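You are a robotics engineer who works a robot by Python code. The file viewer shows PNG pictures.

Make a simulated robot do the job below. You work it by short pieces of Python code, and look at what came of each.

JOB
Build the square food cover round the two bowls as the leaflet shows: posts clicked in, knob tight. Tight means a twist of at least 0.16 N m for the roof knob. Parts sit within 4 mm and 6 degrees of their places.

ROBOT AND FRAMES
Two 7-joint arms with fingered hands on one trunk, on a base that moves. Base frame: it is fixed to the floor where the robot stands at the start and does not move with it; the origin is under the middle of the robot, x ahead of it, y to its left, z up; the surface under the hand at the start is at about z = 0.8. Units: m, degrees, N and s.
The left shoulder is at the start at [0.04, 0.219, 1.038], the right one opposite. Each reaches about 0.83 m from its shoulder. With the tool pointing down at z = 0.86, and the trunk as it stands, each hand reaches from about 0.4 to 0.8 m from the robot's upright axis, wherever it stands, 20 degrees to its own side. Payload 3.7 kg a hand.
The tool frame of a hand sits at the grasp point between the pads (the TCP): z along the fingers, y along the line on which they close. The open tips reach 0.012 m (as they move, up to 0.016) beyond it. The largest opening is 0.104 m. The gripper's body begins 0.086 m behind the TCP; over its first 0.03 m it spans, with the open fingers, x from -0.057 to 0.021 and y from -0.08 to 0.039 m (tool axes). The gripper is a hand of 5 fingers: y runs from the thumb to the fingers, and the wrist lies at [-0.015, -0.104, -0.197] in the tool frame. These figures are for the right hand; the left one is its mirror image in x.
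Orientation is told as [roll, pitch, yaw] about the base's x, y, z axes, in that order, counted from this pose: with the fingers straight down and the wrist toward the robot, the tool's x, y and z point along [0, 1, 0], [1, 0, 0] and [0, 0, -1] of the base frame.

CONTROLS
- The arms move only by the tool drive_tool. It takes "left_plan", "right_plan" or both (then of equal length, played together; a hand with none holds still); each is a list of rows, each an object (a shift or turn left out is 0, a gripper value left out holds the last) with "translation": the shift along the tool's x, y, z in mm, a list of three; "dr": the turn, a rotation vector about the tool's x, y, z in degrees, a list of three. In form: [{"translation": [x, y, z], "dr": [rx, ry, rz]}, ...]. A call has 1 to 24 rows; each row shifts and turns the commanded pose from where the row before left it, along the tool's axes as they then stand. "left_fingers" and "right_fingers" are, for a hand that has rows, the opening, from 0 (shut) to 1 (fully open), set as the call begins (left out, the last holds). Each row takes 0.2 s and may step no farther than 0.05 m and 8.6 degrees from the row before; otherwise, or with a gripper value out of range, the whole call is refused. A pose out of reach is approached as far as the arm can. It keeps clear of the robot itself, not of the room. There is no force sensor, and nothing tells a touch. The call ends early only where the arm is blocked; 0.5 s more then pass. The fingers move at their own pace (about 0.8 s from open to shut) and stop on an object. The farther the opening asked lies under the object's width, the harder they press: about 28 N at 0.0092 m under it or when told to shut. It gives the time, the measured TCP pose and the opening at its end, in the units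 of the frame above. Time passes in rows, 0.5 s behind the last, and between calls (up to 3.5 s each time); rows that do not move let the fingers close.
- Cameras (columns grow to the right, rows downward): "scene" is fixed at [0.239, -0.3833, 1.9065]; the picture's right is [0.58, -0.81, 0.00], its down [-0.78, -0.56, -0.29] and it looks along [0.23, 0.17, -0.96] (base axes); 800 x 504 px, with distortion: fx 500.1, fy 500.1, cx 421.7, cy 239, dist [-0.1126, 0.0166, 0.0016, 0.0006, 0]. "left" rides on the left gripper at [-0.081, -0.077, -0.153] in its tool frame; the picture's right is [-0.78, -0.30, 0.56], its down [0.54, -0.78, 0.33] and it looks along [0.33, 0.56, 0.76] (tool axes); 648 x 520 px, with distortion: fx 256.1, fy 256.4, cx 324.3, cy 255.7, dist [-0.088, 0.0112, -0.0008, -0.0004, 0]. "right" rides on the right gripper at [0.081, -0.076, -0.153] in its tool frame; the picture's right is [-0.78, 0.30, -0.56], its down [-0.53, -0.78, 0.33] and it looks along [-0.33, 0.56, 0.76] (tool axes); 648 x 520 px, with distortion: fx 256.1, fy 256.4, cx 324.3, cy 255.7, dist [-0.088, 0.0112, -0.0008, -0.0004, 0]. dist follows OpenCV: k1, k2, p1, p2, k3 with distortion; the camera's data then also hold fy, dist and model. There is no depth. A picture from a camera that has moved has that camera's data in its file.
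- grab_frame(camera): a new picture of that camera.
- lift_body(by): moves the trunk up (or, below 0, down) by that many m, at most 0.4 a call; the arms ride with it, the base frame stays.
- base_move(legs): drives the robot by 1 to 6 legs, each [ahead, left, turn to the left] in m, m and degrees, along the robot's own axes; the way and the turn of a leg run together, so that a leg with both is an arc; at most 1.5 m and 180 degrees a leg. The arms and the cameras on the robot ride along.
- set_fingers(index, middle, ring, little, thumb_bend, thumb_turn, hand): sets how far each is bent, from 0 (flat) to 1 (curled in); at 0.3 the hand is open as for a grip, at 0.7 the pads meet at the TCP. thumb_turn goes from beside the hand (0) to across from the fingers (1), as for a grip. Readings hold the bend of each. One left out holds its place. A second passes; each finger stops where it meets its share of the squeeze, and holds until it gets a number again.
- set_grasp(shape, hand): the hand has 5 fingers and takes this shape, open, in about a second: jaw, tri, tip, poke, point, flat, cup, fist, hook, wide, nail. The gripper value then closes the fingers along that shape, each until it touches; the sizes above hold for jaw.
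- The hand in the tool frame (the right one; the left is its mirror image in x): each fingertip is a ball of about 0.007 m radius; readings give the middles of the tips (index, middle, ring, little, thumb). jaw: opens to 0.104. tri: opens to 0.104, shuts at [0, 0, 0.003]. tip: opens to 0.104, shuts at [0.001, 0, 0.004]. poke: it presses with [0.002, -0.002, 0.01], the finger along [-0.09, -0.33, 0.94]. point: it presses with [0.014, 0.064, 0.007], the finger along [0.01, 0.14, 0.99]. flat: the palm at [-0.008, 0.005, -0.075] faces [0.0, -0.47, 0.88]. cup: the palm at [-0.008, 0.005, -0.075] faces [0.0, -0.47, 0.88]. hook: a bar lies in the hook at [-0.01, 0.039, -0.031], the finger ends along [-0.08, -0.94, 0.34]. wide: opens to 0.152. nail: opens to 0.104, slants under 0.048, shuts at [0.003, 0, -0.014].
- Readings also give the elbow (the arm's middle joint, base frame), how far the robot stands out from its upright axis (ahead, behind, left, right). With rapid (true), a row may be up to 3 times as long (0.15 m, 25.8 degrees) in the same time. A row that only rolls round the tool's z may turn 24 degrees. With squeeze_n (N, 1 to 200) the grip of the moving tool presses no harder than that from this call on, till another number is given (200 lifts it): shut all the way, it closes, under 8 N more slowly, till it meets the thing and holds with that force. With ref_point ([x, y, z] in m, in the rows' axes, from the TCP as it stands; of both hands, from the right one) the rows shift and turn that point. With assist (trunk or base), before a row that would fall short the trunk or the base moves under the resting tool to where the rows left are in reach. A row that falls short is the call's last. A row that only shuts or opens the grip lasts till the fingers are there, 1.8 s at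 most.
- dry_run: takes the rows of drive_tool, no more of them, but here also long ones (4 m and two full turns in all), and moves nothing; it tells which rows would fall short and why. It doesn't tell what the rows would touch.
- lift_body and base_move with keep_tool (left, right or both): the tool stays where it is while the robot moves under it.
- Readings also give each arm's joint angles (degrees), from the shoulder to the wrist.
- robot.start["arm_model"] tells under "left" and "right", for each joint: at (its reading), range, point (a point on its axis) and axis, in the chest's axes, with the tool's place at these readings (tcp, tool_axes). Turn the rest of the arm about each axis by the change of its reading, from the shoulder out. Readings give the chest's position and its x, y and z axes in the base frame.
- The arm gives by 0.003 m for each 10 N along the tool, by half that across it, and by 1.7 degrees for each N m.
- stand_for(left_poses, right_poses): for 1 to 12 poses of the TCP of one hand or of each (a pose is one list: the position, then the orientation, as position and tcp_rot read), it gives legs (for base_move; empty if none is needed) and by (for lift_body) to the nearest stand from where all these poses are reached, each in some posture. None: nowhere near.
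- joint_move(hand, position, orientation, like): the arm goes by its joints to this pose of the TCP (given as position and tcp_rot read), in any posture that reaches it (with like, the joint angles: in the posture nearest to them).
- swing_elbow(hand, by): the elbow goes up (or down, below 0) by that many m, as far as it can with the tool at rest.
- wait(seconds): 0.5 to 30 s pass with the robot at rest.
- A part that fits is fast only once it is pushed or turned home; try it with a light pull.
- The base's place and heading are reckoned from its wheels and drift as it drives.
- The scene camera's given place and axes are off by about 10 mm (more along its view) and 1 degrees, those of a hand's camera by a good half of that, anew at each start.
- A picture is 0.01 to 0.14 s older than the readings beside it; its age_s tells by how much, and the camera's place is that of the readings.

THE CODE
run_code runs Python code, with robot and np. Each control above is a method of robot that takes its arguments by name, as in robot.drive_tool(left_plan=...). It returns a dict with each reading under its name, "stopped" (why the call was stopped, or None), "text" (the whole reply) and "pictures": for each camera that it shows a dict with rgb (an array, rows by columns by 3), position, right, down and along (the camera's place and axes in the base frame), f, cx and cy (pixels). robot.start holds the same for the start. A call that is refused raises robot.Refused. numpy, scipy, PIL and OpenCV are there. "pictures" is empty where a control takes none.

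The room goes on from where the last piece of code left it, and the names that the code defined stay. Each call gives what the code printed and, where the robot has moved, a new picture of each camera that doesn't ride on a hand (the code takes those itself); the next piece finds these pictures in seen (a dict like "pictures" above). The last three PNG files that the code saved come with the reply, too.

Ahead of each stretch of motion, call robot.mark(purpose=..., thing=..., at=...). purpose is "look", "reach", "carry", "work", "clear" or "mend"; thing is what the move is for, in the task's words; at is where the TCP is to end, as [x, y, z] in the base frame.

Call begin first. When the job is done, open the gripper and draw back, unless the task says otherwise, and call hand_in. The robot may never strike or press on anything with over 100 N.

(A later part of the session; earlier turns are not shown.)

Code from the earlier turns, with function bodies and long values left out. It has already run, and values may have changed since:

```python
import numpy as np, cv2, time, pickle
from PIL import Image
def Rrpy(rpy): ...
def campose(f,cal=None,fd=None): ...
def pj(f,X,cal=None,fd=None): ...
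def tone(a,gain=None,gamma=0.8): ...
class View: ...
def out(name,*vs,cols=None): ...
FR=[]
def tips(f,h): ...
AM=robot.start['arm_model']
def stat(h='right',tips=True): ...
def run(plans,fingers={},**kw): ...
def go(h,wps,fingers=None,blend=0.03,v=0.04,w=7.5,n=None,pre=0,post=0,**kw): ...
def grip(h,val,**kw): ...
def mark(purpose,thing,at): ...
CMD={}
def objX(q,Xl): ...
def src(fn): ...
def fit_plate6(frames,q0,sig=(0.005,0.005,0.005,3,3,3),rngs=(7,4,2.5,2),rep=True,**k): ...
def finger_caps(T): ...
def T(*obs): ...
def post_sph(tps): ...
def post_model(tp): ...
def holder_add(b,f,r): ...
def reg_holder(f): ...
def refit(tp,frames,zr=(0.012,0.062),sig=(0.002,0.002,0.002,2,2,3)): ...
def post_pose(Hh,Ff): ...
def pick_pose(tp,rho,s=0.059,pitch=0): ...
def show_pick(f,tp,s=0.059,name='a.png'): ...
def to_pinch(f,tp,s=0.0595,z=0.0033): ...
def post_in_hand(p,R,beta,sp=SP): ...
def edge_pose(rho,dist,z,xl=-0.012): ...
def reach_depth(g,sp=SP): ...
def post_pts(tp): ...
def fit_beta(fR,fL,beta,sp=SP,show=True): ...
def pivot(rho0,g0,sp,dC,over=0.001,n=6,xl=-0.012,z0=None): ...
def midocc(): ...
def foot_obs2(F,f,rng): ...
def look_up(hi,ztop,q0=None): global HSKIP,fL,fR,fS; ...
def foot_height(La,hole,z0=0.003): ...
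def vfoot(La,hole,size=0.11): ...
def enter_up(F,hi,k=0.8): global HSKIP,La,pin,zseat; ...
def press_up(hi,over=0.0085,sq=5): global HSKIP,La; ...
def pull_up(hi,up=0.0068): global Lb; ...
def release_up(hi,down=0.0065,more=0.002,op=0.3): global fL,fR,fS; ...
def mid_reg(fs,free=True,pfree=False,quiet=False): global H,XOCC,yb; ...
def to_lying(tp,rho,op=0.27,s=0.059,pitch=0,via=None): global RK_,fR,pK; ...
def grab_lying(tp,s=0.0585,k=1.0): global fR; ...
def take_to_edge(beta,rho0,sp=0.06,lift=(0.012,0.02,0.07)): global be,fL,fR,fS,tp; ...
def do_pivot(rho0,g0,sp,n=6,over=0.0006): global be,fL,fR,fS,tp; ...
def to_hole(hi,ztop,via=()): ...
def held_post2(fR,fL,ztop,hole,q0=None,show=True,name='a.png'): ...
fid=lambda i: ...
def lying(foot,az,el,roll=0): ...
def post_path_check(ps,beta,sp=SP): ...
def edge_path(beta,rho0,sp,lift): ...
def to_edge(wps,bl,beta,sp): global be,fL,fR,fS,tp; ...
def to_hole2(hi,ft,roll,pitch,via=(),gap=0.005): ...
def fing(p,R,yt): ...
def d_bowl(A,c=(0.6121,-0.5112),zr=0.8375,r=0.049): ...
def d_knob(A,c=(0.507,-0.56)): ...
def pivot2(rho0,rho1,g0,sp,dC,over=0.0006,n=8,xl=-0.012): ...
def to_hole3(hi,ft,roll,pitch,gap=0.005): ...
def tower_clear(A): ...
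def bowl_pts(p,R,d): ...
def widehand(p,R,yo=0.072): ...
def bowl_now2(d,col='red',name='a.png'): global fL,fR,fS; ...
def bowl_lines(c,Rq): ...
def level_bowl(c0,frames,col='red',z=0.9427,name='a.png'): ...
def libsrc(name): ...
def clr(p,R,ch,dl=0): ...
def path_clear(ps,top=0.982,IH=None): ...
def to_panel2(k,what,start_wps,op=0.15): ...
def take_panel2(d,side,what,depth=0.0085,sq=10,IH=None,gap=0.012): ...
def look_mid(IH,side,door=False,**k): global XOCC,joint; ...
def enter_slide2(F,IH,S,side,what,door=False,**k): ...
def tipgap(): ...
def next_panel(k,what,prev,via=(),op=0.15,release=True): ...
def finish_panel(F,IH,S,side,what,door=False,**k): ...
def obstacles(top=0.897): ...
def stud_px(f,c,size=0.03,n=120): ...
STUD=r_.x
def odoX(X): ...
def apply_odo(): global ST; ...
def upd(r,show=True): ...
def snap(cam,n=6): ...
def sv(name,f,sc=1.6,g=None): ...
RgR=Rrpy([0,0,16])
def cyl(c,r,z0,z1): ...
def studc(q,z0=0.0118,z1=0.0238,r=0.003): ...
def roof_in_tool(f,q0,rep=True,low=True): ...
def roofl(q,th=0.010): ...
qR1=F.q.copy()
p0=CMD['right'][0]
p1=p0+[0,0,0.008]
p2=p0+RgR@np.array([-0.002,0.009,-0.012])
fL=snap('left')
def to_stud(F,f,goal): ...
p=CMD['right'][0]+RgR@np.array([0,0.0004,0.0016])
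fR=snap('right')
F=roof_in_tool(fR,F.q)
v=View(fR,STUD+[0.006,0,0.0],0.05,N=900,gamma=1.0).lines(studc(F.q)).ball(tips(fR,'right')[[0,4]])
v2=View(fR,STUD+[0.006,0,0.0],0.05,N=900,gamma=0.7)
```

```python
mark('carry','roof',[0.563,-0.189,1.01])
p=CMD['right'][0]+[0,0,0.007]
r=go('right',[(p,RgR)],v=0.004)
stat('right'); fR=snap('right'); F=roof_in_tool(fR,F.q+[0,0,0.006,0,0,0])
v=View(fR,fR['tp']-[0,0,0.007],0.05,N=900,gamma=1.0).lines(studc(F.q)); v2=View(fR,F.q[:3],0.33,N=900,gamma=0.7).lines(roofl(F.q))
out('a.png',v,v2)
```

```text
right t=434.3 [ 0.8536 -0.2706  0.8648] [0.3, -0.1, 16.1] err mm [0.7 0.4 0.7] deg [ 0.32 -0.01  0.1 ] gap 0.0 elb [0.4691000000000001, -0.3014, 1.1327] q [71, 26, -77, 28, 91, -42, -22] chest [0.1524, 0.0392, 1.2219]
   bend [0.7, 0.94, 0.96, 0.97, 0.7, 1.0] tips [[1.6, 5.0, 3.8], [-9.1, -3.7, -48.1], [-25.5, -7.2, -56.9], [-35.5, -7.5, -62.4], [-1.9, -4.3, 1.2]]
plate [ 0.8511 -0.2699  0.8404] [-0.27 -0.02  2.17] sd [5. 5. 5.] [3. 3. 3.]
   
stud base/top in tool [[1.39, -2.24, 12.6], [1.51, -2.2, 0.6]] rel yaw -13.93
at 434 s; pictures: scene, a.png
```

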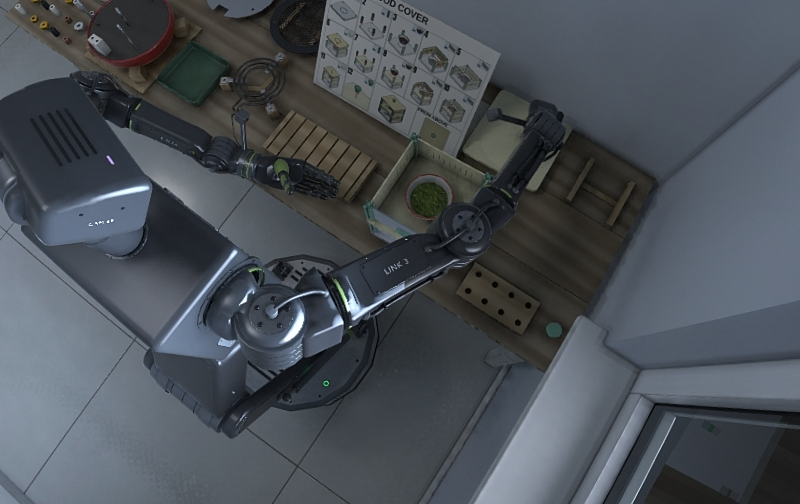

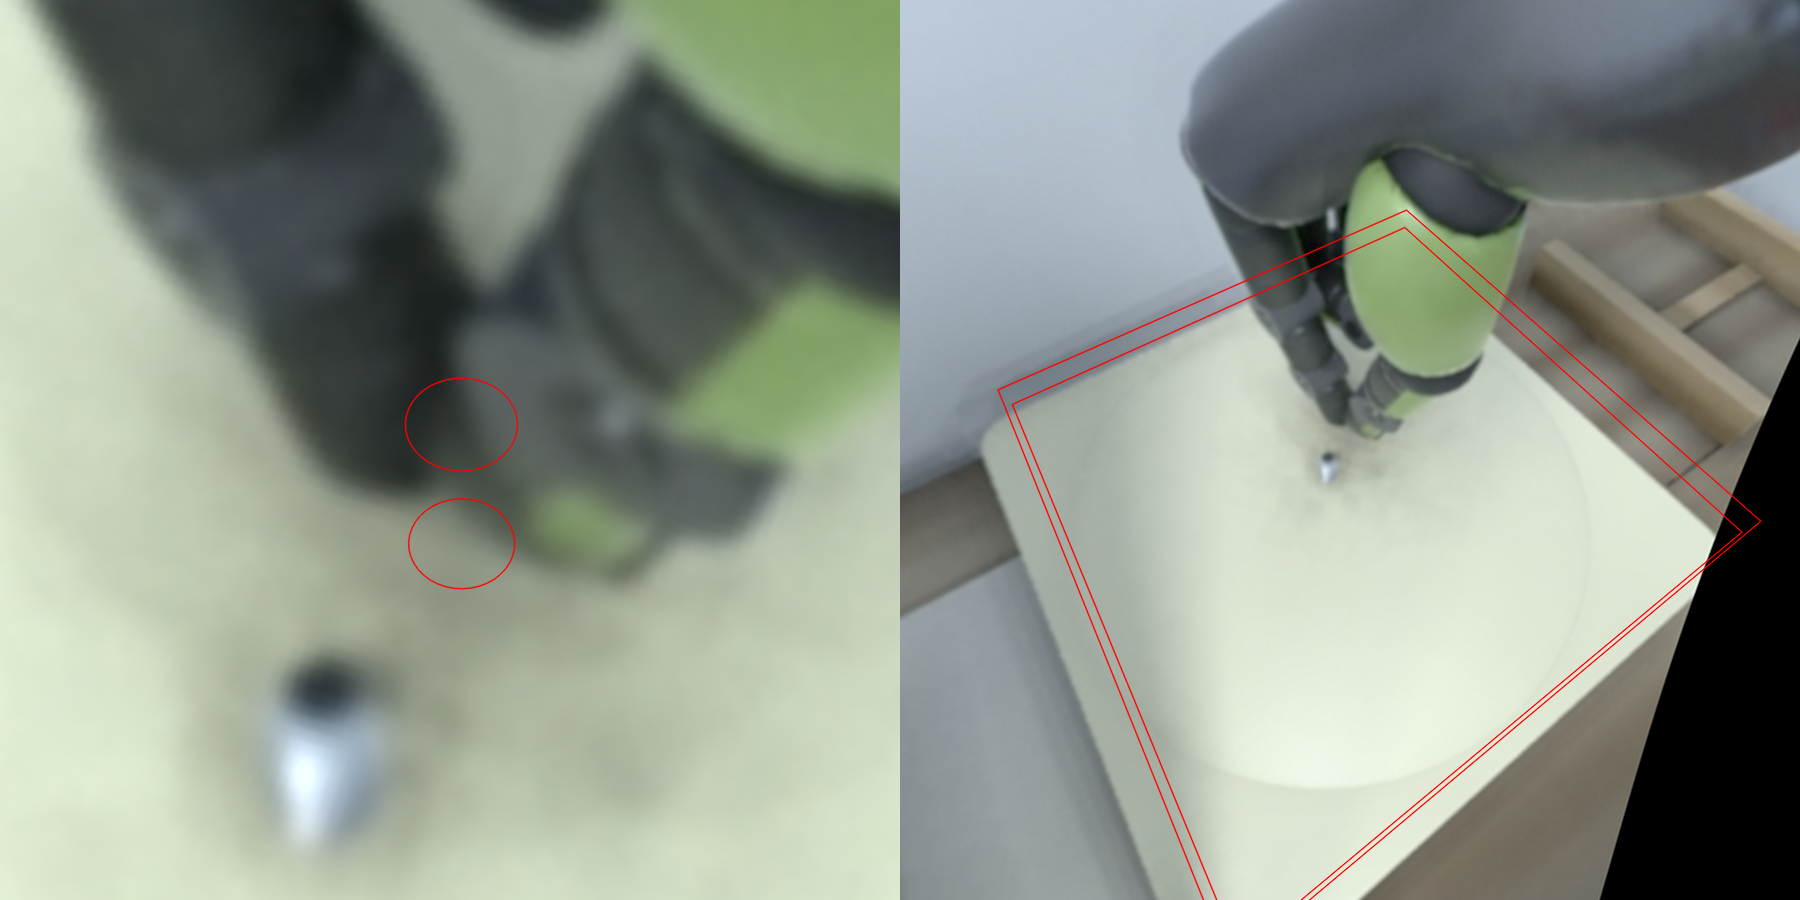

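```python
fS=snap('scene',10); fL=snap('left')
q0=np.r_[0.848,-0.256,0.8336,0,0,2.1]
F=fit_plate6([fR],q0,th=0.010,holes=False,ring=False,rngs=(10,7,4,2.5,2))
F=roof_in_tool(fR,F.q)
F2=fit_plate6([fS],F.q,th=0.010,holes=False,ring=False)
sv('c.png',fR,2)
v=View(fS,F.q[:3],0.45,N=900,gamma=0.7,up=(1,0,0)).lines(roofl(F.q)); v2=View(fL,[0.78,-0.2,0.83],0.2,N=900,gamma=0.7).lines(roofl(F.q))
out('a.png',v,v2)
```

```text
plate [ 0.844  -0.2569  0.8339] [-0.15 -0.07  3.39] sd [0.05 0.1  0.07] [0.12 0.09 0.03]
   rt0 n17 -0.00±0.15 | rt1 n28 0.00±0.13 | rt2 n25 -0.00±0.09 | rt3 n15 0.01±0.09
plate [ 0.844  -0.2569  0.8339] [-0.15 -0.08  3.39] sd [0.05 0.1  0.07] [0.12 0.09 0.03]
   rt0 n17 -0.00±0.14 | rt1 n28 0.00±0.13 | rt2 n25 -0.01±0.09 | rt3 n15 0.01±0.09
stud base/top in tool [[15.73, -5.52, 19.21], [15.82, -5.5, 7.21]] rel yaw -12.71
plate [ 0.8442 -0.2551  0.8344] [-0.28 -0.09  3.27] sd [3.42 1.05 4.35] [1.43 2.52 0.5 ]
   st0 n10 0.00±0.10 | st1 n23 0.00±0.09
at 434 s; pictures: c.png, a.png
```

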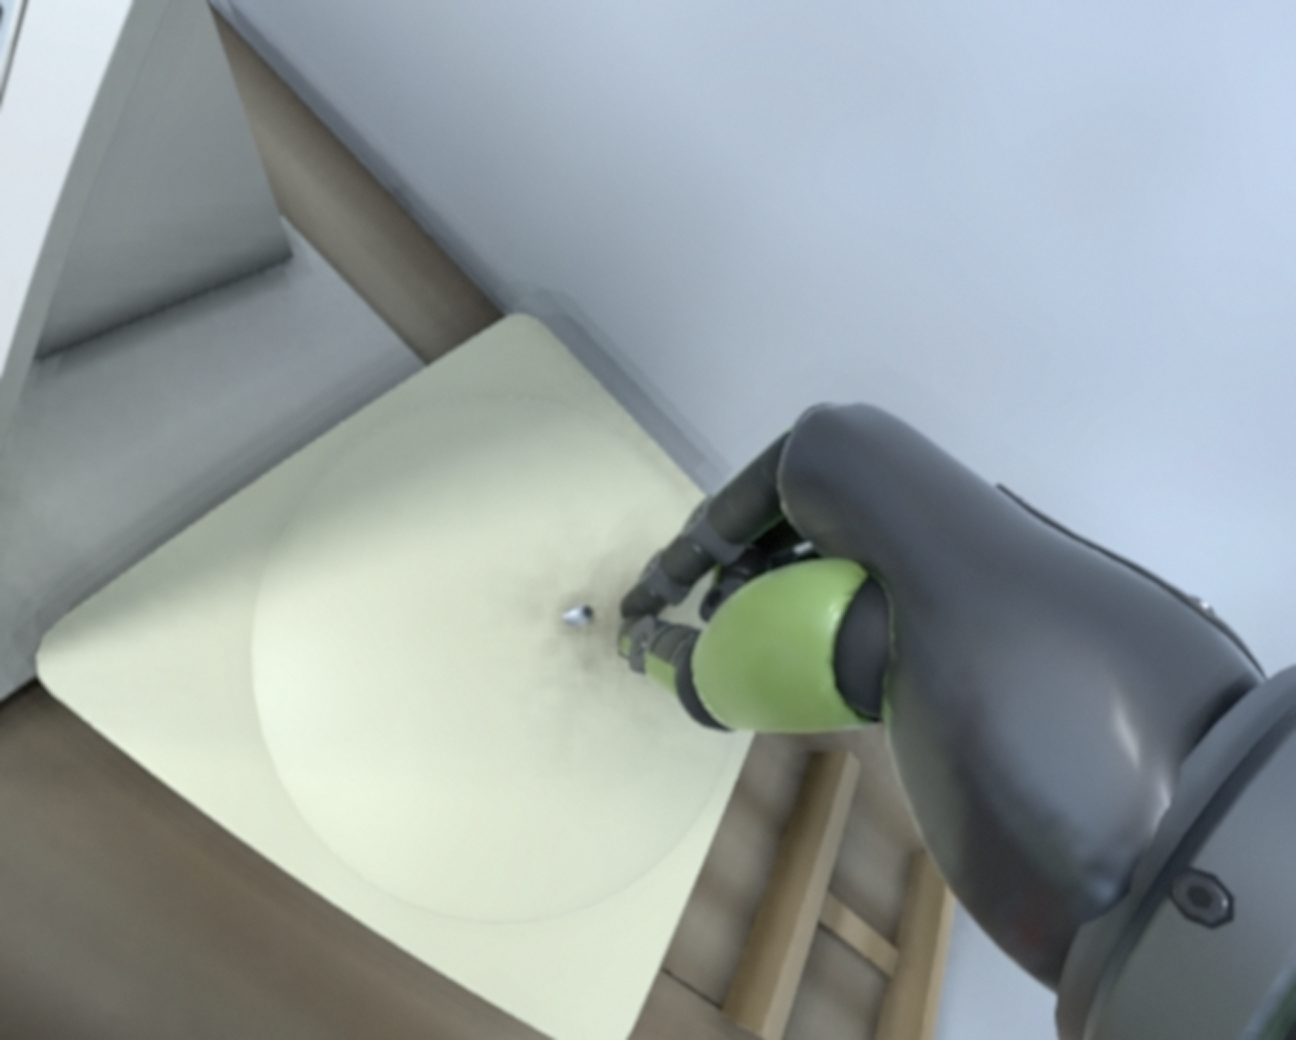

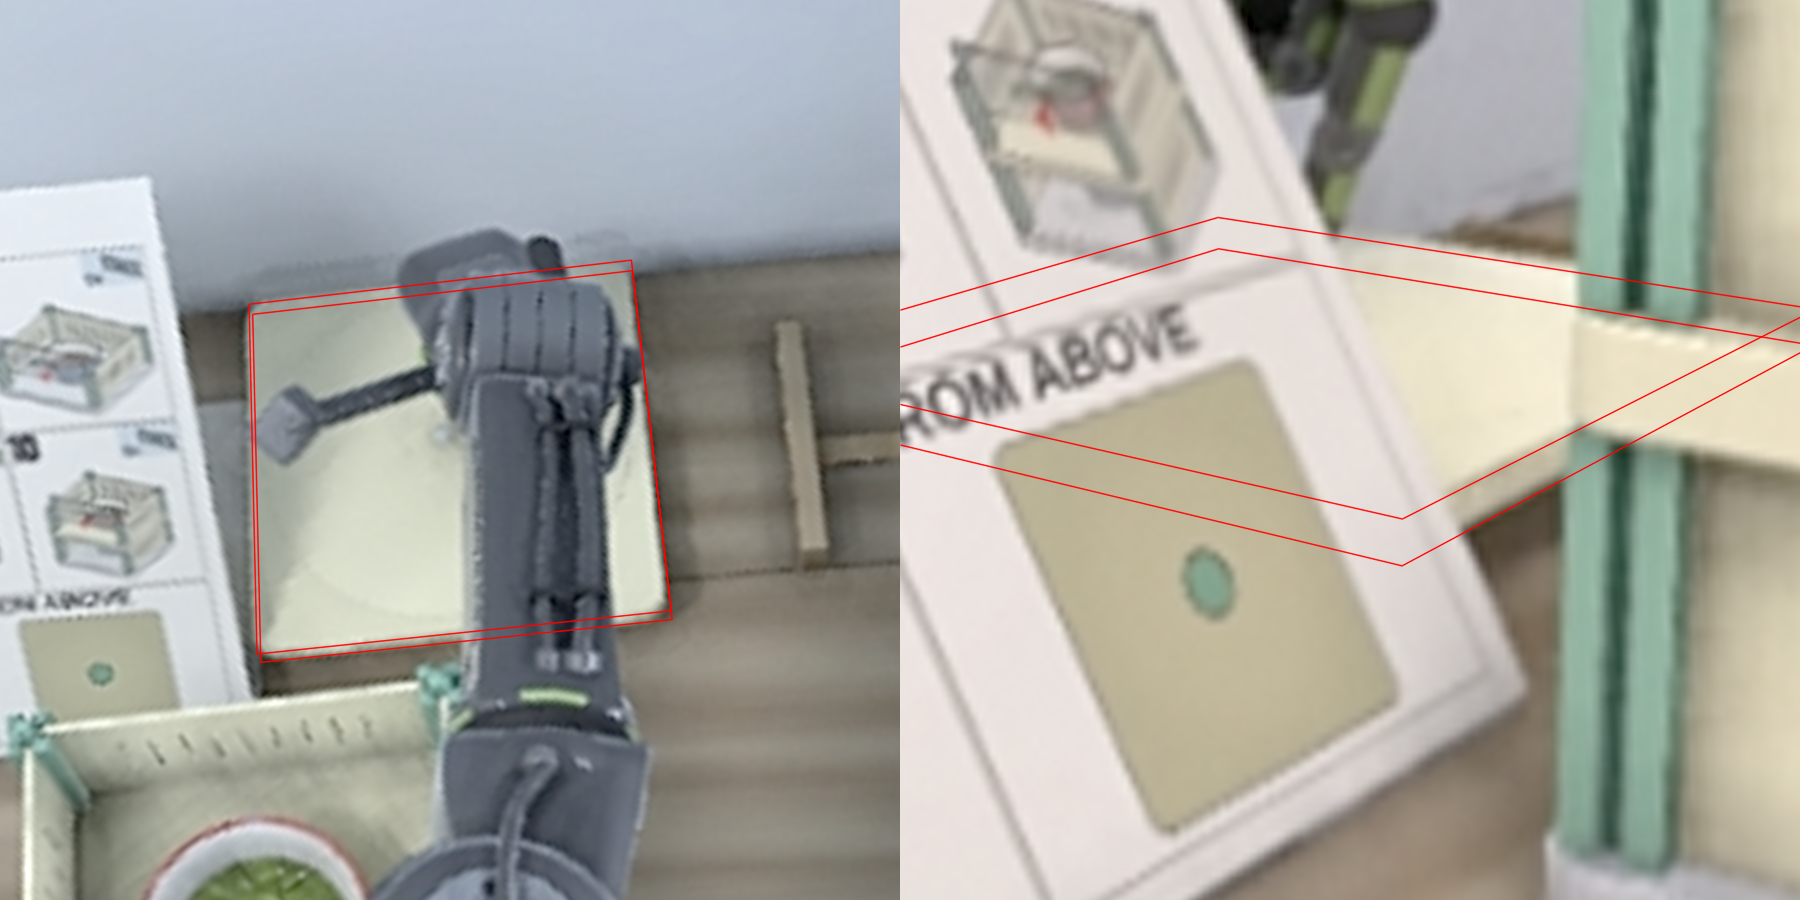

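```python
qR2=F.q.copy()
for f in FR:
    if f['cam']=='right':
        st=f['st']; rp=st['right_tcp_rot']
        if 150<st['clock']<260 : print(f['id'],st['clock'],np.round(st['right_position'],4),rp,st['right_shape'],st['right_finger_gap'],st['right_bend'],np.round(st['chest position'],3))
```

```text
179 154.5 [0.5391 0.0966 0.8939] [0.1, 0.3, 92.0] tri 0.0155 [0.65, 0.65, 0.95, 0.96, 0.64, 1.0] [0.053 0.04  1.161]
182 159.9 [ 0.5563 -0.0975  0.9617] [0.1, -3.5, 94.4] tri 0.0 [0.7, 0.7, 1.0, 1.0, 0.7, 1.0] [0.052 0.04  1.16 ]
185 160.7 [ 0.5568 -0.1005  0.9532] [-1.2, -2.8, 96.7] tri 0.0 [0.7, 0.7, 1.0, 1.0, 0.7, 1.0] [0.052 0.04  1.16 ]
188 161.8 [ 0.5582 -0.1013  0.9396] [-1.2, -2.7, 96.7] tri 0.0 [0.7, 0.7, 1.0, 1.0, 0.7, 1.0] [0.052 0.04  1.16 ]
191 163.4 [ 0.5595 -0.1006  0.8783] [-1.3, -2.8, 96.7] tri 0.0 [0.7, 0.7, 1.0, 1.0, 0.7, 1.0] [0.052 0.04  1.16 ]
192 166.9 [0.54   0.0646 0.8931] [-0.1, 0.2, 92.1] tri 0.0157 [0.65, 0.64, 0.95, 0.96, 0.64, 1.0] [0.052 0.04  1.16 ]
197 173.6 [ 0.4773 -0.1914  0.961 ] [-0.2, -3.0, 6.8] tri 0.0 [0.7, 0.7, 1.0, 1.0, 0.7, 1.0] [0.052 0.038 1.163]
200 174.5 [ 0.4773 -0.1926  0.9534] [-0.8, -3.2, 3.9] tri 0.0 [0.7, 0.7, 1.0, 1.0, 0.7, 1.0] [0.052 0.038 1.163]
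203 175.3 [ 0.4762 -0.1924  0.9534] [-3.1, -4.0, 3.3] tri 0.0 [0.7, 0.7, 1.0, 1.0, 0.7, 1.0] [0.052 0.038 1.163]
206 176.4 [ 0.4789 -0.1945  0.9406] [-3.4, -4.2, 2.7] tri 0.0 [0.7, 0.7, 1.0, 1.0, 0.7, 1.0] [0.052 0.038 1.163]
209 178.1 [ 0.4776 -0.1915  0.8793] [-3.8, -4.5, 2.7] tri 0.0 [0.7, 0.7, 1.0, 1.0, 0.7, 1.0] [0.051 0.038 1.163]
212 181.1 [ 0.6108 -0.3437  1.0099] [-0.1, -37.6, -9.9] tri 0.0173 [0.64, 0.63, 0.95, 0.96, 0.64, 1.0] [0.052 0.038 1.163]
215 187.1 [ 0.7139 -0.4478  0.9851] [80.9, 89.9, -117.3] fingers 0.0131 [0.46, 0.5, 0.89, 0.9, 0.8, 1.0] [0.052 0.038 1.161]
216 187.1 [ 0.7139 -0.4478  0.9851] [80.9, 89.9, -117.3] fingers 0.0131 [0.46, 0.5, 0.89, 0.9, 0.8, 1.0] [0.052 0.038 1.161]
219 189.7 [ 0.7243 -0.4589  0.9131] [179.4, 81.1, -18.6] fingers 0.0342 [0.32, 0.3, 0.44, 0.59, 0.79, 1.0] [0.053 0.038 1.162]
222 192.7 [ 0.7393 -0.4608  0.8743] [-4.6, 86.9, 161.5] fingers 0.033 [0.29, 0.33, 0.33, 0.31, 0.85, 1.0] [0.054 0.038 1.162]
224 192.7 [ 0.7393 -0.4608  0.8743] [-4.6, 86.9, 161.5] fingers 0.033 [0.29, 0.33, 0.33, 0.31, 0.85, 1.0] [0.054 0.038 1.162]
226 194.3 [ 0.756  -0.4744  0.8697] [-6.0, 86.8, 160.0] fingers 0.033 [0.29, 0.33, 0.33, 0.31, 0.85, 1.0] [0.051 0.039 1.161]
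228 195.8 [ 0.78   -0.4872  0.8698] [-5.5, 86.7, 160.3] fingers 0.033 [0.29, 0.33, 0.33, 0.33, 0.85, 1.0] [0.051 0.039 1.161]
230 195.8 [ 0.78   -0.4872  0.8698] [-5.5, 86.7, 160.3] fingers 0.033 [0.29, 0.33, 0.33, 0.33, 0.85, 1.0] [0.051 0.039 1.161]
232 196.7 [ 0.7874 -0.487   0.8708] [-6.6, 87.0, 159.5] fingers 0.033 [0.29, 0.33, 0.33, 0.34, 0.85, 1.0] [0.051 0.039 1.161]
234 196.7 [ 0.7874 -0.487   0.8708] [-6.6, 87.0, 159.5] fingers 0.033 [0.29, 0.33, 0.33, 0.34, 0.85, 1.0] [0.051 0.039 1.161]
236 198.5 [ 0.7772 -0.4876  0.8771] [-179.8, 82.0, -13.8] fingers 0.0347 [0.28, 0.34, 0.33, 0.31, 0.85, 0.99] [0.052 0.039 1.161]
238 198.5 [ 0.7772 -0.4876  0.8771] [-179.8, 82.0, -13.8] fingers 0.0347 [0.28, 0.34, 0.33, 0.31, 0.85, 0.99] [0.052 0.039 1.161]
239 200.2 [ 0.7943 -0.4926  0.8759] [179.2, 82.1, -14.7] fingers 0.0346 [0.28, 0.32, 0.33, 0.31, 0.85, 1.0] [0.053 0.039 1.161]
241 202.3 [ 0.7919 -0.4921  0.8753] [179.7, 82.0, -14.4] fingers 0.0352 [0.31, 0.39, 0.39, 0.43, 1.0, 0.31] [0.053 0.039 1.161]
243 203.7 [ 0.7921 -0.4918  0.8755] [179.8, 82.0, -14.3] fingers 0.0361 [0.31, 0.39, 0.39, 0.43, 1.0, 0.32] [0.053 0.04  1.161]
245 203.7 [ 0.7921 -0.4918  0.8755] [179.8, 82.0, -14.3] fingers 0.0361 [0.31, 0.39, 0.39, 0.43, 1.0, 0.32] [0.053 0.04  1.161]
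247 205.0 [ 0.7914 -0.4922  0.8762] [179.8, 82.0, -14.3] fingers 0.0583 [0.32, 0.4, 0.39, 0.41, 0.94, 0.17] [0.053 0.04  1.161]
249 206.3 [ 0.7914 -0.4922  0.8762] [179.9, 82.0, -14.2] fingers 0.1066 [0.39, 0.4, 0.39, 0.42, 0.36, 0.18] [0.053 0.04  1.161]
251 207.5 [ 0.7913 -0.4921  0.8763] [179.8, 81.9, -14.3] fingers 0.0741 [0.39, 0.4, 0.39, 0.41, 0.38, 0.37] [0.053 0.04  1.161]
253 209.6 [ 0.7913 -0.4921  0.8762] [179.9, 82.1, -14.2] fingers 0.0409 [0.39, 0.39, 0.39, 0.43, 0.71, 1.0] [0.053 0.04  1.161]
255 211.5 [ 0.7924 -0.492   0.8766] [-179.6, 82.3, -13.6] fingers 0.0168 [0.42, 0.42, 0.44, 0.44, 0.82, 1.0] [0.053 0.037 1.162]
257 213.3 [ 0.7763 -0.4775  0.9091] [148.4, 77.2, -43.5] fingers 0.0206 [0.39, 0.4, 0.43, 0.44, 0.84, 1.0] [0.052 0.037 1.162]
259 214.4 [ 0.7756 -0.4769  0.9069] [148.7, 77.1, -43.3] fingers 0.0202 [0.44, 0.45, 0.44, 0.44, 0.8, 1.0] [0.052 0.037 1.162]
261 215.4 [ 0.7756 -0.4768  0.907 ] [148.6, 77.1, -43.3] fingers 0.0202 [0.44, 0.45, 0.44, 0.44, 0.8, 1.0] [0.052 0.037 1.162]
263 216.8 [ 0.7758 -0.4783  0.9077] [148.5, 77.3, -43.4] fingers 0.016 [0.4, 0.44, 0.44, 0.44, 0.99, 0.79] [0.052 0.037 1.162]
265 219.2 [ 0.7304 -0.435   0.9917] [87.7, 69.6, -86.4] fingers 0.016 [0.4, 0.44, 0.44, 0.44, 1.0, 0.78] [0.052 0.037 1.162]
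269 223.8 [ 0.5415 -0.2494  0.9893] [64.0, 60.8, -26.4] fingers 0.0162 [0.4, 0.44, 0.44, 0.44, 1.0, 0.78] [0.052 0.038 1.161]
272 225.1 [ 0.5416 -0.2478  0.9716] [66.7, 61.4, -25.4] fingers 0.0162 [0.4, 0.44, 0.44, 0.44, 1.0, 0.78] [0.052 0.038 1.161]
275 226.1 [ 0.5419 -0.2487  0.9611] [66.7, 61.4, -25.4] fingers 0.0162 [0.4, 0.44, 0.44, 0.44, 1.0, 0.78] [0.052 0.037 1.16 ]
278 227.3 [ 0.5415 -0.2485  0.9608] [67.0, 61.4, -24.6] fingers 0.0316 [0.35, 0.42, 0.44, 0.45, 0.86, 0.83] [0.051 0.037 1.16 ]
281 229.2 [ 0.5425 -0.2748  0.9479] [67.1, 61.4, -24.6] fingers 0.0289 [0.37, 0.43, 0.44, 0.45, 0.89, 0.69] [0.052 0.037 1.16 ]
284 231.4 [ 0.5405 -0.2854  0.9182] [67.2, 61.4, -24.5] fingers 0.03 [0.36, 0.42, 0.44, 0.44, 0.86, 0.72] [0.051 0.037 1.16 ]
287 233.5 [ 0.5896 -0.3402  1.0001] [66.4, 61.3, -50.2] fingers 0.0285 [0.36, 0.42, 0.44, 0.44, 0.92, 0.64] [0.051 0.037 1.16 ]
290 233.5 [ 0.5896 -0.3402  1.0001] [66.4, 61.3, -50.2] fingers 0.0285 [0.36, 0.42, 0.44, 0.44, 0.92, 0.64] [0.051 0.037 1.16 ]
291 239.0 [ 0.5342 -0.3941  0.941 ] [8.4, -15.0, 13.9] tip 0.0983 [0.31, 0.93, 0.95, 0.96, 0.34, 0.97] [0.052 0.037 1.162]
293 240.9 [ 0.5231 -0.423   0.8619] [12.1, -0.2, 13.9] tip 0.0263 [0.59, 0.93, 0.95, 0.96, 0.59, 1.0] [0.052 0.037 1.162]
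294 241.8 [ 0.5224 -0.4177  0.8469] [12.1, -0.2, 13.9] tip 0.0296 [0.59, 0.93, 0.95, 0.96, 0.59, 1.0] [0.052 0.037 1.162]
295 243.6 [ 0.5251 -0.4178  0.8447] [12.1, -0.2, 13.9] tip 0.0181 [0.65, 0.96, 0.98, 0.99, 0.64, 1.0] [0.052 0.037 1.162]
296 247.1 [ 0.5625 -0.3279  0.9537] [-29.9, -0.1, 4.5] tip 0.0181 [0.65, 1.0, 1.0, 1.0, 0.64, 1.0] [0.053 0.039 1.162]
299 248.7 [ 0.5613 -0.2983  0.9601] [0.3, -0.2, 4.7] tip 0.0179 [0.67, 1.0, 1.0, 1.0, 0.64, 1.0] [0.052 0.038 1.162]
304 251.3 [ 0.6446 -0.0955  0.9817] [0.1, 0.3, 5.2] tip 0.0176 [0.67, 1.0, 1.0, 1.0, 0.64, 1.0] [0.053 0.039 1.161]
311 257.2 [ 0.6455 -0.097   0.961 ] [0.2, 0.2, 5.1] tip 0.0298 [0.57, 0.94, 0.96, 0.96, 0.58, 1.0] [0.054 0.04  1.162]
at 434 s; pictures: none, as the robot has not moved
```

```python
for i in (222,228,232,239,241,253,255,257,259,263,265,269,272,275,278,281,284):
    f=fid(i); st=f['st']; R=f['tR']; T=tips(f,'right')
    print(i,st['clock'],'p',f['tp'].round(3),'x',R[:,0].round(2),'y',R[:,1].round(2),'z',R[:,2].round(2),'q',np.round(st['right_joint angles']).astype(int).tolist())
    print('     tips tool',(np.array(st['right_fingertips'])*1000).round(0).astype(int).tolist(),'world',(T*1000).round(0).astype(int).tolist())
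ims=[]
for i in (255,263,269,275):
    ims.append(tone(fid(i)['img'],None,0.8))
Image.fromarray(np.vstack([np.hstack(ims[:2]),np.hstack(ims[2:])])).resize((1800,1444),Image.BICUBIC).save('a.png')
print([(f['id'],f['cam']) for f in FR[254:290]])
```

```text
222 192.7 p [ 0.739 -0.461  0.874] x [-0.24 -0.97 -0.  ] y [-0.05  0.02 -1.  ] z [ 0.97 -0.24 -0.05] q [47, 48, -46, 63, -141, 39, 30]
     tips tool [[6, 59, 2], [-11, 55, 4], [-28, 55, 0], [-43, 56, -18], [4, 14, -6]] world [[737, -466, 815], [743, -450, 819], [743, -432, 819], [730, -414, 820], [732, -463, 861]]
228 195.8 p [ 0.78  -0.487  0.87 ] x [-0.25 -0.97 -0.01] y [-0.05  0.02 -1.  ] z [ 0.97 -0.24 -0.06] q [57, 39, -47, 38, -129, 33, 10]
     tips tool [[6, 59, 2], [-10, 54, 3], [-28, 55, 0], [-42, 56, -18], [4, 14, -6]] world [[778, -492, 811], [783, -477, 815], [784, -458, 815], [770, -440, 815], [773, -489, 857]]
232 196.7 p [ 0.787 -0.487  0.871] x [-0.24 -0.97 -0.01] y [-0.05  0.02 -1.  ] z [ 0.97 -0.24 -0.05] q [59, 37, -47, 33, -127, 32, 6]
     tips tool [[6, 59, 2], [-10, 55, 1], [-28, 55, 0], [-42, 54, -18], [4, 14, -6]] world [[786, -492, 812], [788, -476, 815], [791, -458, 816], [777, -441, 818], [780, -489, 858]]
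239 200.2 p [ 0.794 -0.493  0.876] x [-0.24 -0.97  0.  ] y [ 0.13 -0.03 -0.99] z [ 0.96 -0.24  0.14] q [56, 37, -48, 34, -132, 17, 12]
     tips tool [[6, 62, 2], [-10, 56, 5], [-27, 56, 0], [-44, 56, -18], [4, 14, -6]] world [[803, -501, 815], [809, -486, 821], [808, -468, 820], [795, -448, 818], [790, -496, 862]]
241 202.3 p [ 0.792 -0.492  0.875] x [-0.24 -0.97  0.  ] y [ 0.13 -0.03 -0.99] z [ 0.96 -0.24  0.14] q [55, 37, -47, 34, -133, 18, 13]
     tips tool [[8, 58, 2], [-11, 47, 4], [-28, 48, 0], [-40, 46, -14], [21, 41, -42]] world [[800, -503, 818], [805, -484, 829], [805, -466, 828], [794, -452, 827], [752, -504, 829]]
253 209.6 p [ 0.791 -0.492  0.876] x [-0.24 -0.97  0.  ] y [ 0.13 -0.03 -0.99] z [ 0.96 -0.24  0.14] q [55, 37, -47, 34, -134, 18, 14]
     tips tool [[6, 48, 4], [-11, 47, 3], [-28, 48, 0], [-40, 46, -14], [0, -8, 4]] world [[800, -501, 830], [803, -484, 830], [804, -466, 829], [794, -452, 828], [793, -493, 885]]
255 211.5 p [ 0.792 -0.492  0.877] x [-0.24 -0.97 -0.  ] y [ 0.13 -0.03 -0.99] z [ 0.96 -0.24  0.13] q [56, 37, -47, 34, -133, 18, 13]
     tips tool [[5, 44, 3], [-11, 43, 3], [-28, 41, 0], [-43, 43, -12], [6, 15, -7]] world [[800, -499, 833], [804, -483, 834], [804, -466, 836], [797, -449, 833], [786, -496, 861]]
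257 213.3 p [ 0.776 -0.478  0.909] x [-0.22 -0.97  0.12] y [ 0.16 -0.15 -0.98] z [ 0.96 -0.19  0.19] q [49, 44, -44, 53, -156, 24, 32]
     tips tool [[4, 48, 3], [-11, 46, 4], [-27, 42, 0], [-43, 43, -13], [5, 14, -7]] world [[786, -490, 864], [790, -475, 864], [789, -457, 865], [780, -440, 859], [771, -483, 895]]
259 214.4 p [ 0.776 -0.477  0.907] x [-0.22 -0.97  0.12] y [ 0.16 -0.15 -0.97] z [ 0.96 -0.19  0.19] q [49, 43, -44, 53, -157, 25, 32]
     tips tool [[6, 40, 4], [-11, 40, 4], [-27, 41, 0], [-43, 43, -13], [3, 6, -2]] world [[785, -490, 869], [789, -473, 867], [788, -457, 864], [779, -440, 857], [774, -480, 901]]
263 216.8 p [ 0.776 -0.478  0.908] x [-0.22 -0.97  0.11] y [ 0.16 -0.15 -0.98] z [ 0.96 -0.19  0.19] q [49, 43, -44, 53, -156, 24, 32]
     tips tool [[5, 47, 3], [-10, 41, 4], [-27, 41, 0], [-42, 44, -13], [9, 20, -12]] world [[785, -491, 863], [788, -475, 868], [788, -459, 864], [779, -442, 858], [766, -488, 887]]
265 219.2 p [ 0.73  -0.435  0.992] x [ 0.1  -0.93  0.35] y [ 0.02 -0.35 -0.94] z [ 0.99  0.1  -0.01] q [56, 60, -52, 79, -133, 44, 6]
     tips tool [[4, 47, 3], [-11, 40, 5], [-27, 41, 0], [-42, 44, -13], [10, 20, -12]] world [[735, -455, 949], [735, -438, 950], [728, -425, 944], [714, -413, 937], [720, -453, 977]]
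269 223.8 p [ 0.542 -0.249  0.989] x [0.9  0.04 0.44] y [ 0.44 -0.22 -0.87] z [ 0.06  0.98 -0.21] q [49, 72, -47, 93, -65, 65, -93]
     tips tool [[4, 47, 3], [-11, 40, 5], [-27, 41, 0], [-42, 44, -13], [10, 20, -12]] world [[566, -256, 949], [549, -254, 949], [536, -260, 942], [522, -274, 936], [559, -265, 979]]
272 225.1 p [ 0.542 -0.248  0.972] x [0.9  0.01 0.44] y [ 0.43 -0.21 -0.88] z [ 0.08  0.98 -0.19] q [46, 72, -47, 93, -64, 62, -95]
     tips tool [[4, 47, 3], [-11, 40, 5], [-27, 41, 0], [-42, 44, -13], [10, 20, -12]] world [[566, -254, 931], [549, -251, 931], [535, -257, 924], [522, -270, 918], [558, -263, 961]]
275 226.1 p [ 0.542 -0.249  0.961] x [0.9  0.01 0.44] y [ 0.43 -0.21 -0.88] z [ 0.08  0.98 -0.19] q [47, 73, -50, 92, -63, 60, -96]
     tips tool [[4, 47, 3], [-11, 40, 5], [-27, 41, 0], [-42, 44, -13], [10, 20, -12]] world [[566, -255, 921], [549, -252, 920], [536, -258, 913], [522, -271, 907], [559, -264, 950]]
278 227.3 p [ 0.542 -0.248  0.961] x [0.9  0.02 0.44] y [ 0.44 -0.2  -0.88] z [ 0.07  0.98 -0.19] q [47, 72, -50, 92, -62, 60, -97]
     tips tool [[6, 52, 2], [-11, 45, 4], [-27, 41, 0], [-43, 41, -12], [27, 15, -10]] world [[570, -257, 917], [552, -253, 916], [535, -258, 913], [519, -269, 908], [572, -261, 962]]
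281 229.2 p [ 0.542 -0.275  0.948] x [0.9  0.02 0.44] y [ 0.44 -0.2  -0.88] z [ 0.07  0.98 -0.19] q [46, 72, -50, 86, -60, 62, -103]
     tips tool [[5, 50, 4], [-11, 42, 6], [-27, 41, 0], [-43, 42, -12], [25, 14, -9]] world [[569, -281, 905], [551, -278, 905], [536, -284, 900], [521, -295, 894], [570, -286, 948]]
284 231.4 p [ 0.54  -0.285  0.918] x [0.9  0.02 0.44] y [ 0.44 -0.2  -0.88] z [ 0.07  0.98 -0.19] q [42, 71, -50, 83, -58, 61, -108]
     tips tool [[5, 51, 4], [-11, 43, 5], [-27, 41, 0], [-43, 42, -12], [28, 14, -10]] world [[568, -292, 875], [550, -290, 875], [535, -295, 870], [519, -306, 864], [571, -298, 920]]
[(254, 'scene'), (255, 'right'), (256, 'scene'), (257, 'right'), (258, 'scene'), (259, 'right'), (260, 'scene'), (261, 'right'), (262, 'scene'), (263, 'right'), (264, 'scene'), (265, 'right'), (266, 'scene'), (267, 'left'), (268, 'scene'), (269, 'right'), (270, 'scene'), (271, 'left'), (272, 'right'), (273, 'scene'), (274, 'left'), (275, 'right'), (276, 'scene'), (277, 'left'), (278, 'right'), (279, 'scene'), (280, 'left'), (281, 'right'), (282, 'scene'), (283, 'left'), (284, 'right'), (285, 'scene'), (286, 'left'), (287, 'right'), (288, 'scene'), (289, 'left')]
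at 434 s; pictures: a.png
```

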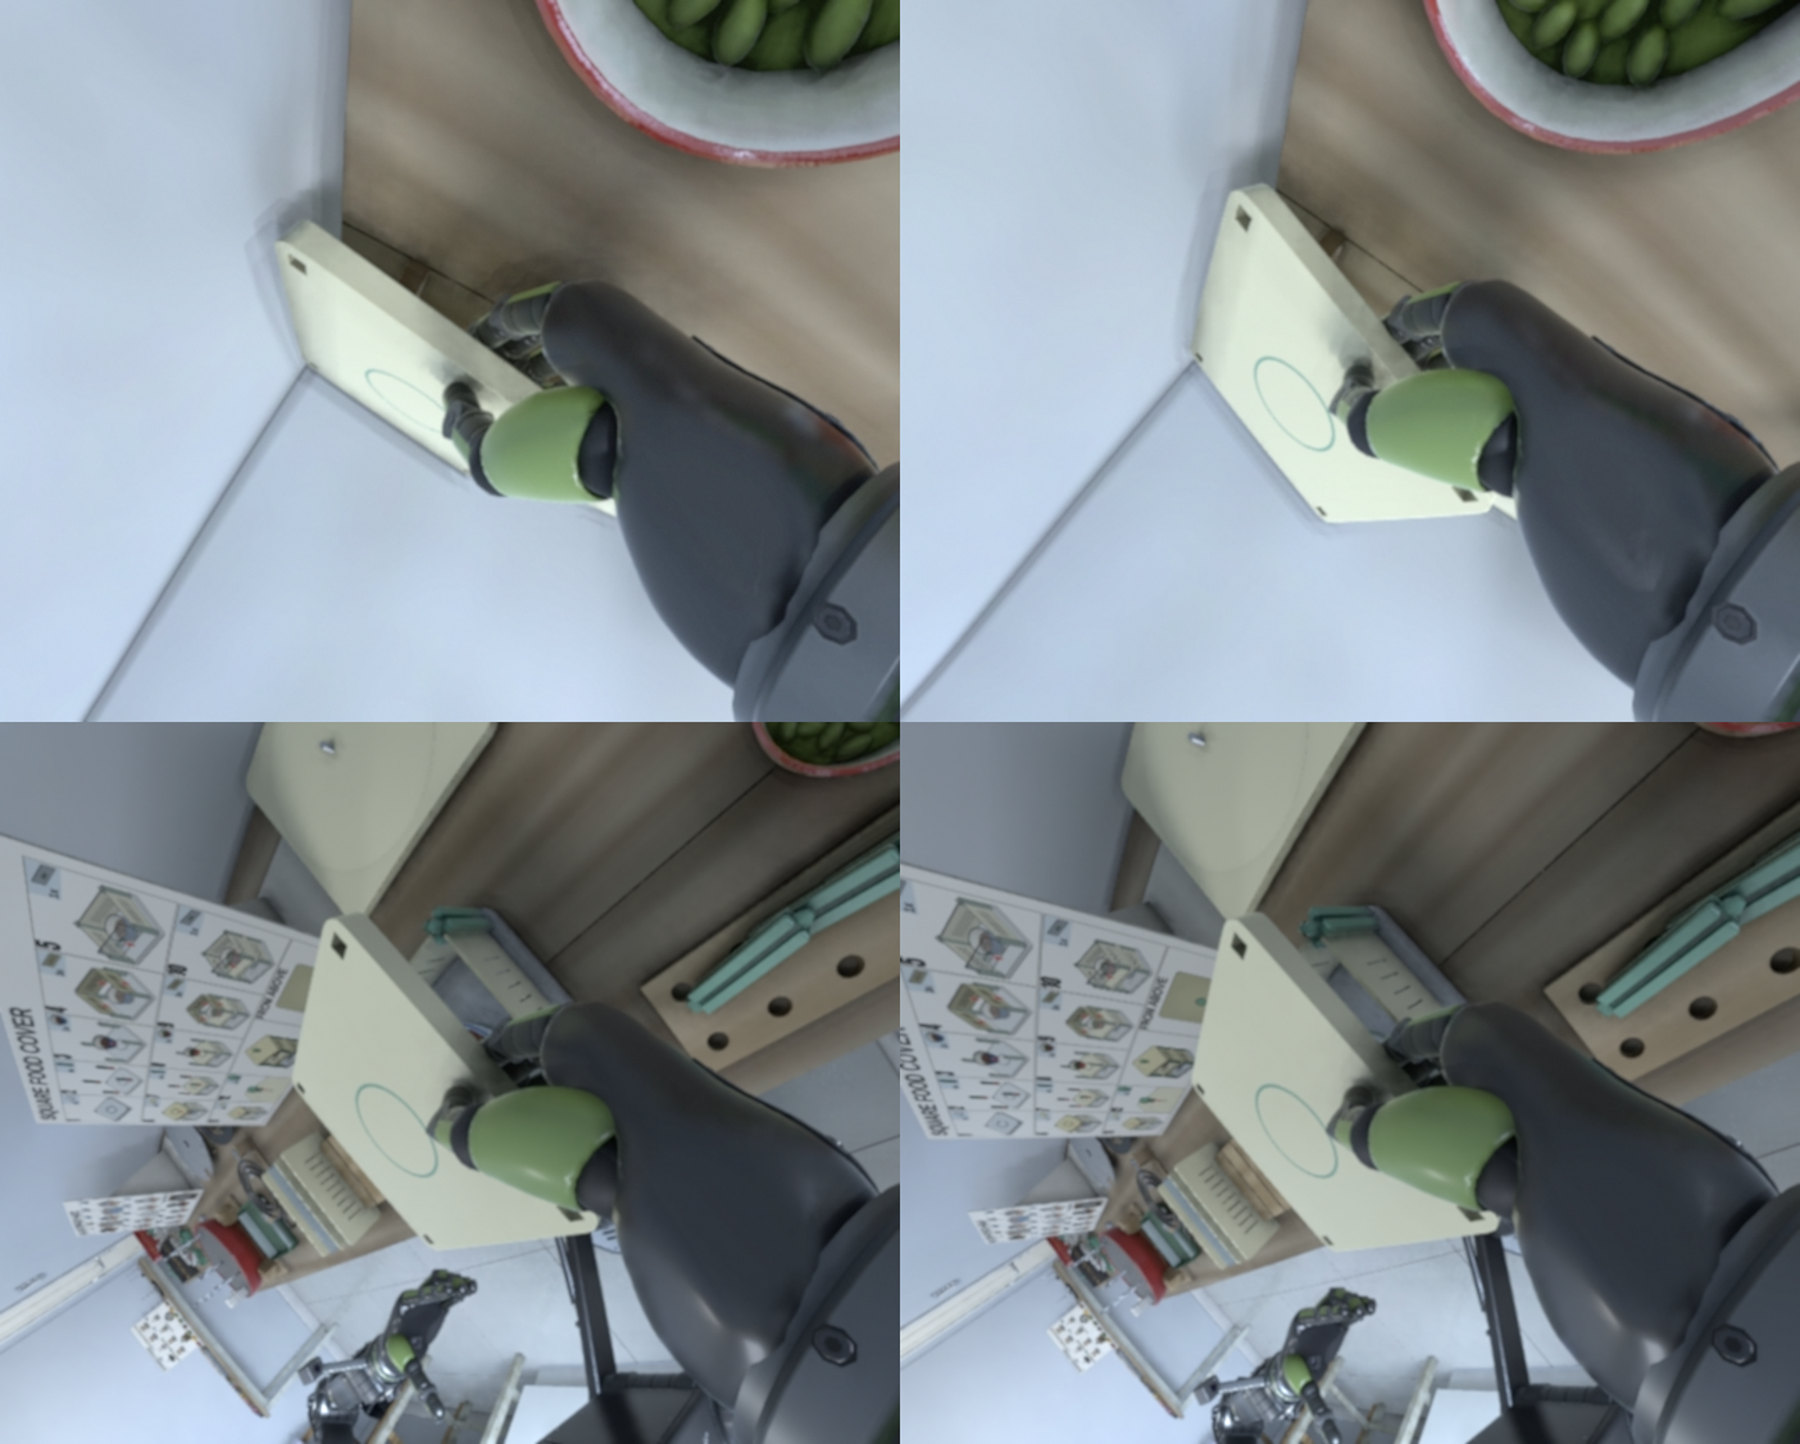

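```python
print([(f['id'],f['cam'],f['st']['clock']) for f in FR[475:]])
fLs=[f for f in FR[475:] if f['cam']=='left' and abs(f['st']['clock']-419.6)<0.1][0]
st=fLs['st']; p=np.array(st['right_position']); R=Rrpy(st['right_tcp_rot'])
def ortho(f,o,u,v,ur,vr,sc=6000,gamma=0.6,step=0.01):
    us=np.arange(ur[0],ur[1],1/sc); vs=np.arange(vr[0],vr[1],1/sc)
    P=o+us[None,:,None]*u+vs[:,None,None]*v; uv=pj(f,P.reshape(-1,3)).reshape(len(vs),len(us),2).astype(np.float32)
    a=tone(cv2.remap(f['img'],uv[...,0],uv[...,1],cv2.INTER_CUBIC),None,gamma).copy(); g=a.copy()
    for t in np.arange(np.ceil(ur[0]/step)*step,ur[1],step):
        x=int(round((t-ur[0])*sc)); cv2.line(g,(x,0),(x,a.shape[0]),(255,255,0),1); cv2.putText(a,'%d'%round(t*1000),(x+2,12),0,0.4,(255,0,0),1); cv2.putText(g,'%d'%round(t*1000),(x+2,12),0,0.4,(255,0,0),1)
    for t in np.arange(np.ceil(vr[0]/step)*step,vr[1],step):
        y=int(round((t-vr[0])*sc)); cv2.line(g,(0,y),(a.shape[1],y),(255,255,0),1); cv2.putText(a,'%d'%round(t*1000),(2,y-2),0,0.4,(255,0,0),1); cv2.putText(g,'%d'%round(t*1000),(2,y-2),0,0.4,(255,0,0),1)
    return cv2.addWeighted(a,0.7,g,0.3,0)
a=ortho(fLs,p+R[:,0]*0.004,R[:,2],R[:,1],(-0.2,0.03),(-0.12,0.08),sc=6000)
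Image.fromarray(a).save('a.png'); print((campose(fLs)[0]-p)@R)
print(AM['right']['range'])
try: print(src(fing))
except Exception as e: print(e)
```

```text
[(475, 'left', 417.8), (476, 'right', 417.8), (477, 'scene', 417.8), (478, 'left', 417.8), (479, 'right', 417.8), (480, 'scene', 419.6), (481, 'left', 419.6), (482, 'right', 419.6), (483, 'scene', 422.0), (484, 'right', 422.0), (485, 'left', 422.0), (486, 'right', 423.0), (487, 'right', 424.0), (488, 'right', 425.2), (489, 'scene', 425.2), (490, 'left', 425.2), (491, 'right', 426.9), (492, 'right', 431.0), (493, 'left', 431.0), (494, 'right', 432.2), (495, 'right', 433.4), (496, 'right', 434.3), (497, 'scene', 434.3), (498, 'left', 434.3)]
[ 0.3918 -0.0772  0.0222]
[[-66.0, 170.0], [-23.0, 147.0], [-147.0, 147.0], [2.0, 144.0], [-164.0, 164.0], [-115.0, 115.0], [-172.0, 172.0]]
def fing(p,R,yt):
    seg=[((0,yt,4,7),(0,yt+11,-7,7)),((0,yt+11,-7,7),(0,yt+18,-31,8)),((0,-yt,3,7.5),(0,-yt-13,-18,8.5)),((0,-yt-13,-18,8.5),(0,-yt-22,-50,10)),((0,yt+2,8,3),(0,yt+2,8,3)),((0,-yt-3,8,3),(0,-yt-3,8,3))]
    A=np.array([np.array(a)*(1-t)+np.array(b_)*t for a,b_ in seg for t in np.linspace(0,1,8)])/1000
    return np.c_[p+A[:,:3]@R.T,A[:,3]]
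at 434 s; pictures: a.png
```

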